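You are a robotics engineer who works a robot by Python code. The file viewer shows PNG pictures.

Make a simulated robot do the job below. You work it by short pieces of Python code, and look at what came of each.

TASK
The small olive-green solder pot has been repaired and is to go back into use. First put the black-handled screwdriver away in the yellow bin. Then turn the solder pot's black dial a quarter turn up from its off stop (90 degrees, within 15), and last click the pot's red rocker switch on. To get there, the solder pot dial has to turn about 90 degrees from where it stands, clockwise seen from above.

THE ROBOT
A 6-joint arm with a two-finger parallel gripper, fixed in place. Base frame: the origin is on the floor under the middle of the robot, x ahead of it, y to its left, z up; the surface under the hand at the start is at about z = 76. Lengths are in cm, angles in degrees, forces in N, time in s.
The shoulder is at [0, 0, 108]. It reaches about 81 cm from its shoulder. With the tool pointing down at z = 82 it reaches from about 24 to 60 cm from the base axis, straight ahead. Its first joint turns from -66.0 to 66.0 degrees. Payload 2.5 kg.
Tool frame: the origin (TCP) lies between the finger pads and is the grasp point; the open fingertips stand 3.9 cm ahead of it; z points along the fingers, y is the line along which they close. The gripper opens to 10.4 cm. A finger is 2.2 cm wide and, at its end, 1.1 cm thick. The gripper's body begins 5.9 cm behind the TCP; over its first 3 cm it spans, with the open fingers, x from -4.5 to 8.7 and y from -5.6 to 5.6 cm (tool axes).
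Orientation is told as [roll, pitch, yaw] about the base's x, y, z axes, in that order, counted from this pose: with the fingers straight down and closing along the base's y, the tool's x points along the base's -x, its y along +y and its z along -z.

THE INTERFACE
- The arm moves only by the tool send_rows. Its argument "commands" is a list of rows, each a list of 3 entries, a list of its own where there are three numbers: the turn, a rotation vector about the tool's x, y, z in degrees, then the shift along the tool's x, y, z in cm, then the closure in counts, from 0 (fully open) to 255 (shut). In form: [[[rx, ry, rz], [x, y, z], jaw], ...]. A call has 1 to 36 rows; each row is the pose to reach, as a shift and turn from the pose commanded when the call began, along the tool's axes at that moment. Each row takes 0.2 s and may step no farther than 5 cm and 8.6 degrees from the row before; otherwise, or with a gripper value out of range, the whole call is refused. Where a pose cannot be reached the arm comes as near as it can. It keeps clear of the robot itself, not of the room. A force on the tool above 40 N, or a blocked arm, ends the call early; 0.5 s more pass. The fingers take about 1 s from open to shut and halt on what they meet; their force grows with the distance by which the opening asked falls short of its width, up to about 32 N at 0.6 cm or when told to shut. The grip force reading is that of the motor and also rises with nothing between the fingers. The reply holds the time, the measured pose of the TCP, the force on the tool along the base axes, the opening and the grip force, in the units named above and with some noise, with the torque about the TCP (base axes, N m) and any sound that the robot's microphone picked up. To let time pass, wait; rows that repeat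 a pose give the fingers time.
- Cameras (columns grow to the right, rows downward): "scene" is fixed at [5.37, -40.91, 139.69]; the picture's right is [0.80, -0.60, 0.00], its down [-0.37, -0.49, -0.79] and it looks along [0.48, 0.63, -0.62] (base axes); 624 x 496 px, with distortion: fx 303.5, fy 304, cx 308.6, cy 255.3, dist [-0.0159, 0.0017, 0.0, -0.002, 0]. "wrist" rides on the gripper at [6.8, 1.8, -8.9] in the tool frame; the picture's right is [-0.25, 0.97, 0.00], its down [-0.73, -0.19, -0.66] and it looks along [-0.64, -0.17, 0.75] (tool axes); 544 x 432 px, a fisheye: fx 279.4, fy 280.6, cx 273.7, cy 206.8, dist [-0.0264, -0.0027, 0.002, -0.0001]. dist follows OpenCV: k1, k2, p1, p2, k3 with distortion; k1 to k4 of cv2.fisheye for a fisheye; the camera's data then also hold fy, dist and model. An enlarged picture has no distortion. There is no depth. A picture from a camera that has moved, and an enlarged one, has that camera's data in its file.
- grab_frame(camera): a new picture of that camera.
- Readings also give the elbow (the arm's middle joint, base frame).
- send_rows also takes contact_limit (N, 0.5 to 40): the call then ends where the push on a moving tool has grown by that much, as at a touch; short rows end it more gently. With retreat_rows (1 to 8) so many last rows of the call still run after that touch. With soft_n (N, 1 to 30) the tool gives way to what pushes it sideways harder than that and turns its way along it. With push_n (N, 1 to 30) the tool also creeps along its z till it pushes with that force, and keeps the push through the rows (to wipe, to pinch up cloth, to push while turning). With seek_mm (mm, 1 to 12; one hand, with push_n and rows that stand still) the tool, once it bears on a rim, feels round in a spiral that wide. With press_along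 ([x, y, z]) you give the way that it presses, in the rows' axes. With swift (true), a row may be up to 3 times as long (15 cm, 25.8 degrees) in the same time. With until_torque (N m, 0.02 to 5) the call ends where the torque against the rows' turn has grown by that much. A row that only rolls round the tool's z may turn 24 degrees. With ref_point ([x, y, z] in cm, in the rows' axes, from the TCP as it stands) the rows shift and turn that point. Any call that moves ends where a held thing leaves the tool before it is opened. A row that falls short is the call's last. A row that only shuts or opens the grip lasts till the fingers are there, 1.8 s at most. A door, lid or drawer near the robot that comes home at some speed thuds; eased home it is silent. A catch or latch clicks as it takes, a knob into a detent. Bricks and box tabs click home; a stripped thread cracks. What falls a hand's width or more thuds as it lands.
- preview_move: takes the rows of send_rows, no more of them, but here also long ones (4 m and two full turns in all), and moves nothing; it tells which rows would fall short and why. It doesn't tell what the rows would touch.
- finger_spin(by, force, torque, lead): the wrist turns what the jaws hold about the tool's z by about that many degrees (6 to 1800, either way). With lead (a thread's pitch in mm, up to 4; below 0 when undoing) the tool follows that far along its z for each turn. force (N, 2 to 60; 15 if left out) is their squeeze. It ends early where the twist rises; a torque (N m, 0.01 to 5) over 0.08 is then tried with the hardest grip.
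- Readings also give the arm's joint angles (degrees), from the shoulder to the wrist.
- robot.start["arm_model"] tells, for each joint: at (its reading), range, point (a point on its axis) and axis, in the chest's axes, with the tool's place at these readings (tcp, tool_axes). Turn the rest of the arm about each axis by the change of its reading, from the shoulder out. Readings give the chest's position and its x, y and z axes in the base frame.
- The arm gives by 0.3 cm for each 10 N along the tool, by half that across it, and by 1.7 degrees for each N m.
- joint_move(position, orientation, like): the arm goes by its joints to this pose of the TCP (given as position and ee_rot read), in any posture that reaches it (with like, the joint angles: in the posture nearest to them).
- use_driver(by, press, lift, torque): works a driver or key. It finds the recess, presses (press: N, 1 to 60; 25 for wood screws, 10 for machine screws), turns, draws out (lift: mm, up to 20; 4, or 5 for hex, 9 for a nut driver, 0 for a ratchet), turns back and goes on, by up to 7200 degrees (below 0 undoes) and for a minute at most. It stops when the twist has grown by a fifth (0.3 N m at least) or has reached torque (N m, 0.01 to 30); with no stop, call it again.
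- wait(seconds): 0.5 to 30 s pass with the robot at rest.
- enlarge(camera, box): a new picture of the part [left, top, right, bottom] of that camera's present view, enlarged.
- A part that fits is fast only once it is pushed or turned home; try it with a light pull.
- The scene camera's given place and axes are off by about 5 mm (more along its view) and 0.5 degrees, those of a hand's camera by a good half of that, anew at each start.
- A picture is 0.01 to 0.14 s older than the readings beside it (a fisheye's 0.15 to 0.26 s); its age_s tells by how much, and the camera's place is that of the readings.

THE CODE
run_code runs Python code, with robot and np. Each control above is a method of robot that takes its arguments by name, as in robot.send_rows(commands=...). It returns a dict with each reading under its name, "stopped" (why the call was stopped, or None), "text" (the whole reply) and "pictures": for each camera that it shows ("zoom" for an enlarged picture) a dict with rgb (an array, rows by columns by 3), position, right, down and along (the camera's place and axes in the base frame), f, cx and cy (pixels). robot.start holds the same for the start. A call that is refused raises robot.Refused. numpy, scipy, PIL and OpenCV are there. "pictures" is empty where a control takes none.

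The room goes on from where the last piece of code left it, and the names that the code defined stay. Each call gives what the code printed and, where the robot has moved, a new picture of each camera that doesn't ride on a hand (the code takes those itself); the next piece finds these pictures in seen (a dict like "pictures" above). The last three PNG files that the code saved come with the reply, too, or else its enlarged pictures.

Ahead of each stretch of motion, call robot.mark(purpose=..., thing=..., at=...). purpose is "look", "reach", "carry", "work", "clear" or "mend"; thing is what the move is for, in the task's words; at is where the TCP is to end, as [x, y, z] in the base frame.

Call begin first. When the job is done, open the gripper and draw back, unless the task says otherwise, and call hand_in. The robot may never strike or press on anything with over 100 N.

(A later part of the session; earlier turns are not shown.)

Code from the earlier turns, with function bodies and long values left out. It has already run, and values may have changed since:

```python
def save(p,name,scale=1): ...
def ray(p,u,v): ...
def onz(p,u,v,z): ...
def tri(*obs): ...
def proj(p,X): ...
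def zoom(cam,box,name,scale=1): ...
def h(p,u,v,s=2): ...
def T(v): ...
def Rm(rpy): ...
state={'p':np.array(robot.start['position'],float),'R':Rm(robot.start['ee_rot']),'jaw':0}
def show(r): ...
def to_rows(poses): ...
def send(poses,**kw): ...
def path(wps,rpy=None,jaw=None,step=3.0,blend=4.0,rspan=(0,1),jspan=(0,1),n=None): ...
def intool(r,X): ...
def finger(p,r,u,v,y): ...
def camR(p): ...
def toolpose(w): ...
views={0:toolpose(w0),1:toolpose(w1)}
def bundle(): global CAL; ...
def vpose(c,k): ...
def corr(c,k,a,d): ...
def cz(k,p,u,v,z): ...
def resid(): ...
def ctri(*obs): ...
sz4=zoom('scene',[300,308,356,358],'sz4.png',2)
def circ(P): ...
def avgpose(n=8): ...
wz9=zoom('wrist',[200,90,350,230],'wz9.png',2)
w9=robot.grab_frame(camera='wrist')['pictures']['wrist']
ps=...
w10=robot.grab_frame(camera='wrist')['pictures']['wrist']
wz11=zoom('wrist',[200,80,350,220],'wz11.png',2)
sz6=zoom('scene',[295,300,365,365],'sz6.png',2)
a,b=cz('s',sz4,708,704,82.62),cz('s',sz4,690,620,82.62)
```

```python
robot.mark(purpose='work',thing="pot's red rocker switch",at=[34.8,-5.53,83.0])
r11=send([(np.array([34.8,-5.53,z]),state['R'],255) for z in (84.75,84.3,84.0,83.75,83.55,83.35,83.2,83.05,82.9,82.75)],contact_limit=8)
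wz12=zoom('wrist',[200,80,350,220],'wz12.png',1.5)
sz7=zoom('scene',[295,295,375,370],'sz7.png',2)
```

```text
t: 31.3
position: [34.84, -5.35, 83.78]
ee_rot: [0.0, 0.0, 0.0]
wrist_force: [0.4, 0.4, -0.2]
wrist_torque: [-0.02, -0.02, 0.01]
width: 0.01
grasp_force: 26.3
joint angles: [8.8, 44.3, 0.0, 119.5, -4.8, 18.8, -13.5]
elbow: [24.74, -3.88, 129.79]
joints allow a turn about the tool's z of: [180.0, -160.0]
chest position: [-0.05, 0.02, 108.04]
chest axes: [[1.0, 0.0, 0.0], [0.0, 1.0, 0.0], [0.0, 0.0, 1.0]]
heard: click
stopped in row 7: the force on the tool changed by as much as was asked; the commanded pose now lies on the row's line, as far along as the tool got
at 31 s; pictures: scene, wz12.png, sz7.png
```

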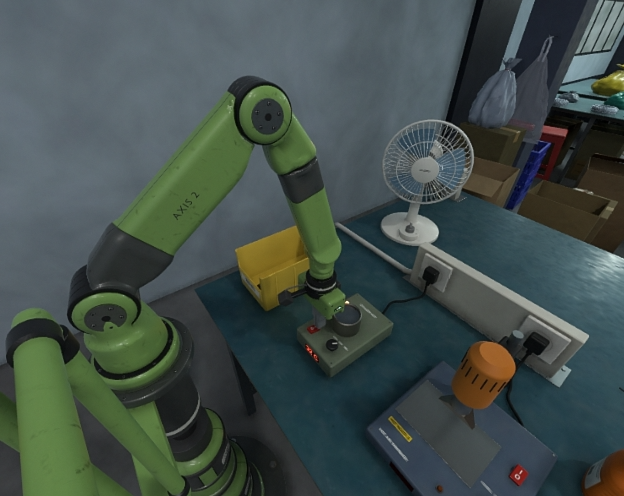

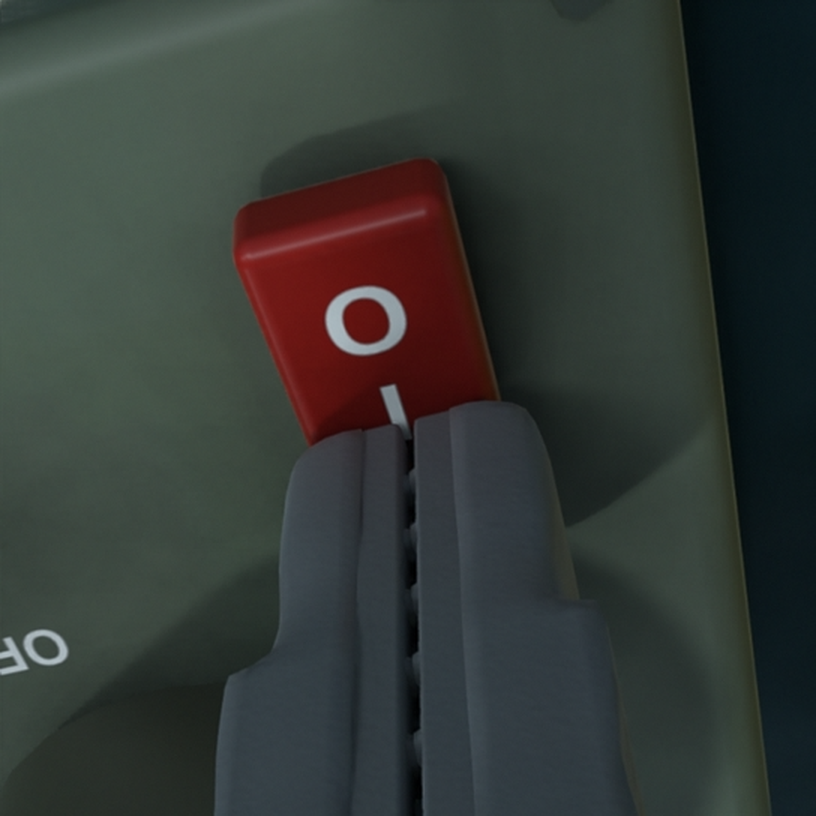

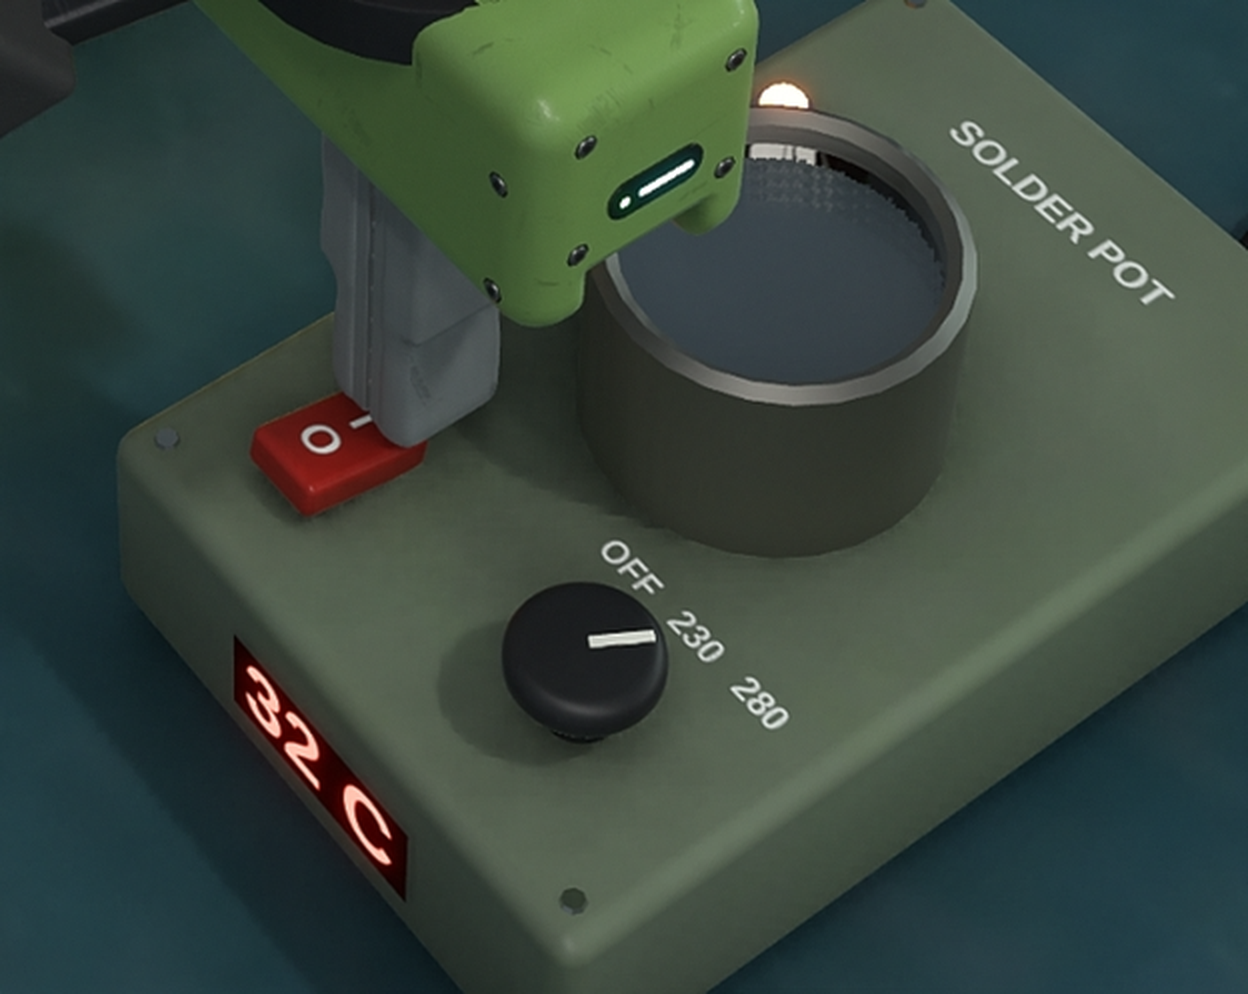

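```python
robot.mark(purpose='clear',thing="pot's red rocker switch",at=[35,2,106])
r12=send(path([(34.7,-5.35,93),(35,2,106)],jaw=0,step=4,blend=5,jspan=(.3,.95)))
w12=robot.grab_frame(camera='wrist')['pictures']['wrist']; save(w12,'w12.png',2)
sz8=zoom('scene',[280,280,440,400],'sz8.png',2)
sz9=zoom('scene',[225,215,345,315],'sz9.png',1)
```

```text
t: 33.5
position: [34.84, 1.98, 105.86]
ee_rot: [0.1, 0.0, 0.0]
wrist_force: [0.3, 0.3, -0.3]
wrist_torque: [0.0, 0.0, 0.0]
width: 10.37
grasp_force: 0.0
joint angles: [-3.1, 14.3, 0.0, 108.9, -18.0, 66.6, -15.2]
elbow: [10.66, 0.36, 139.08]
joints allow a turn about the tool's z of: [180.0, -150.0]
chest position: [-0.05, 0.02, 108.04]
chest axes: [[1.0, 0.0, 0.0], [0.0, 1.0, 0.0], [0.0, 0.0, 1.0]]
at 34 s; pictures: scene, w12.png, sz8.png, sz9.png
```

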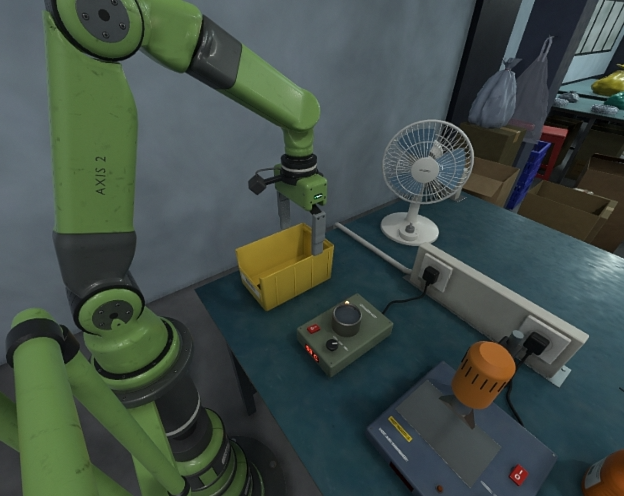

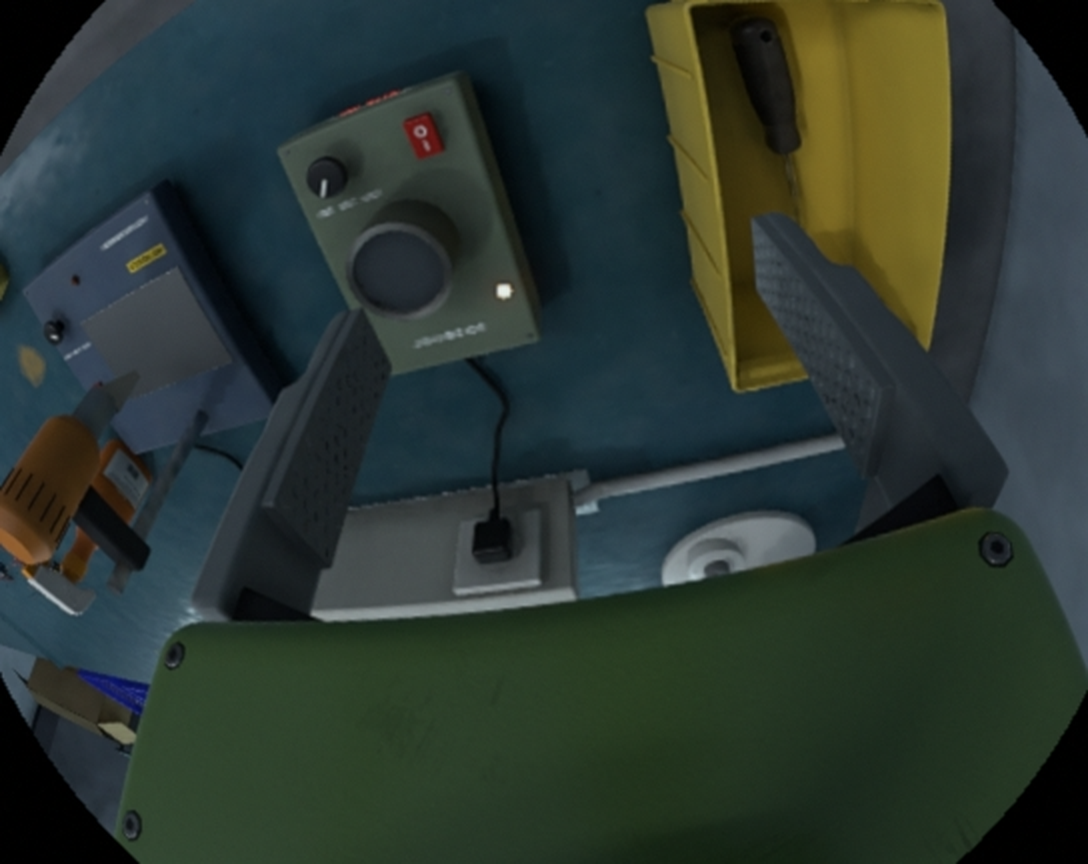

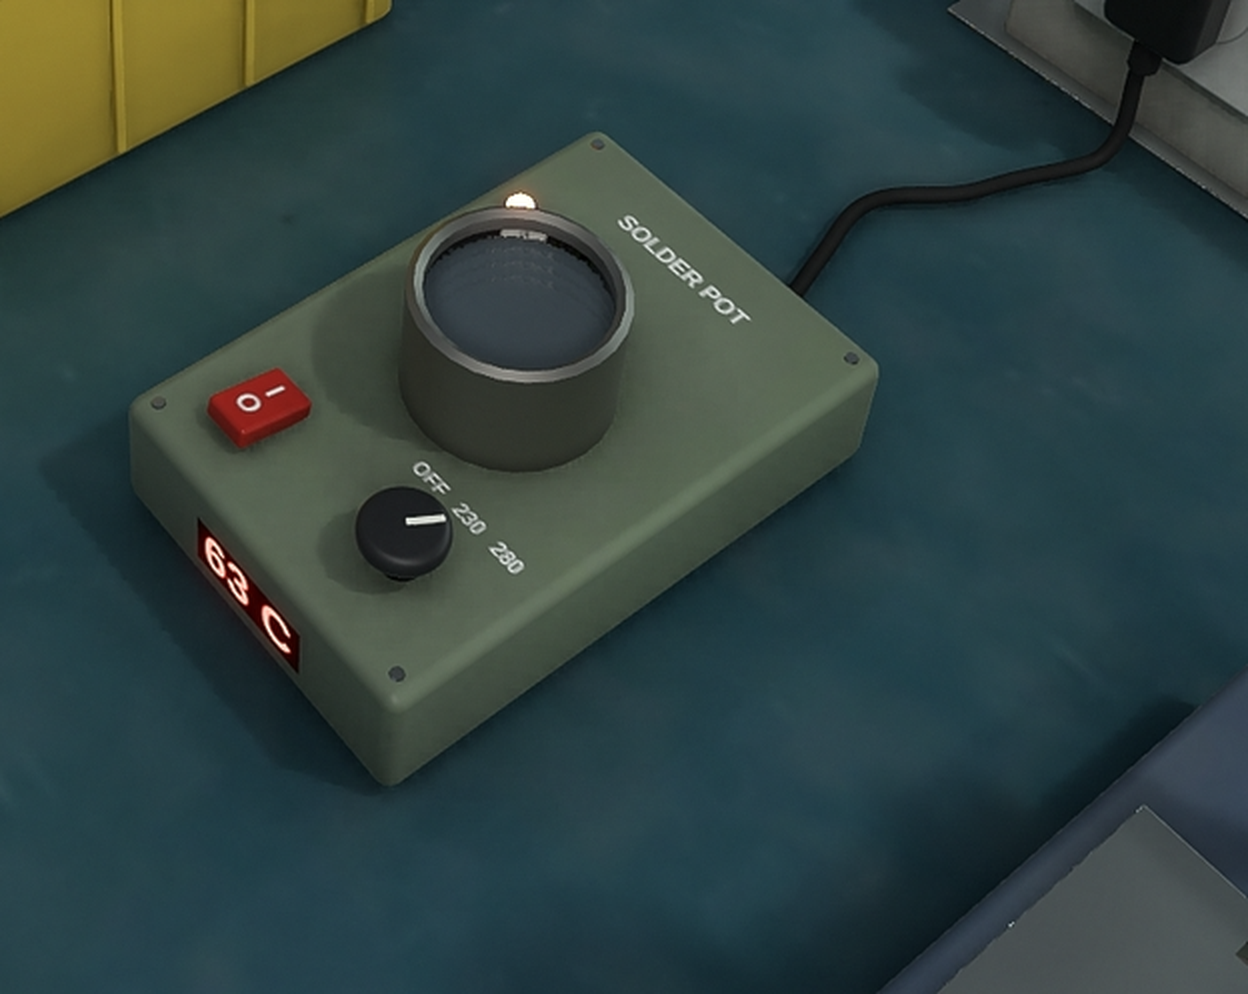

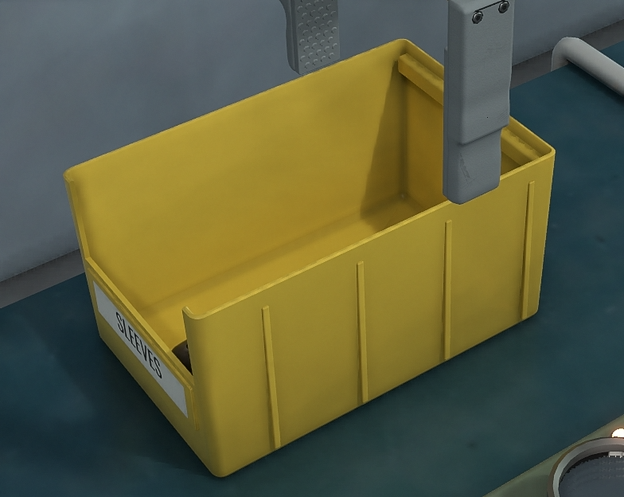

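Request:
hand_in()

```text
Handed in.
```

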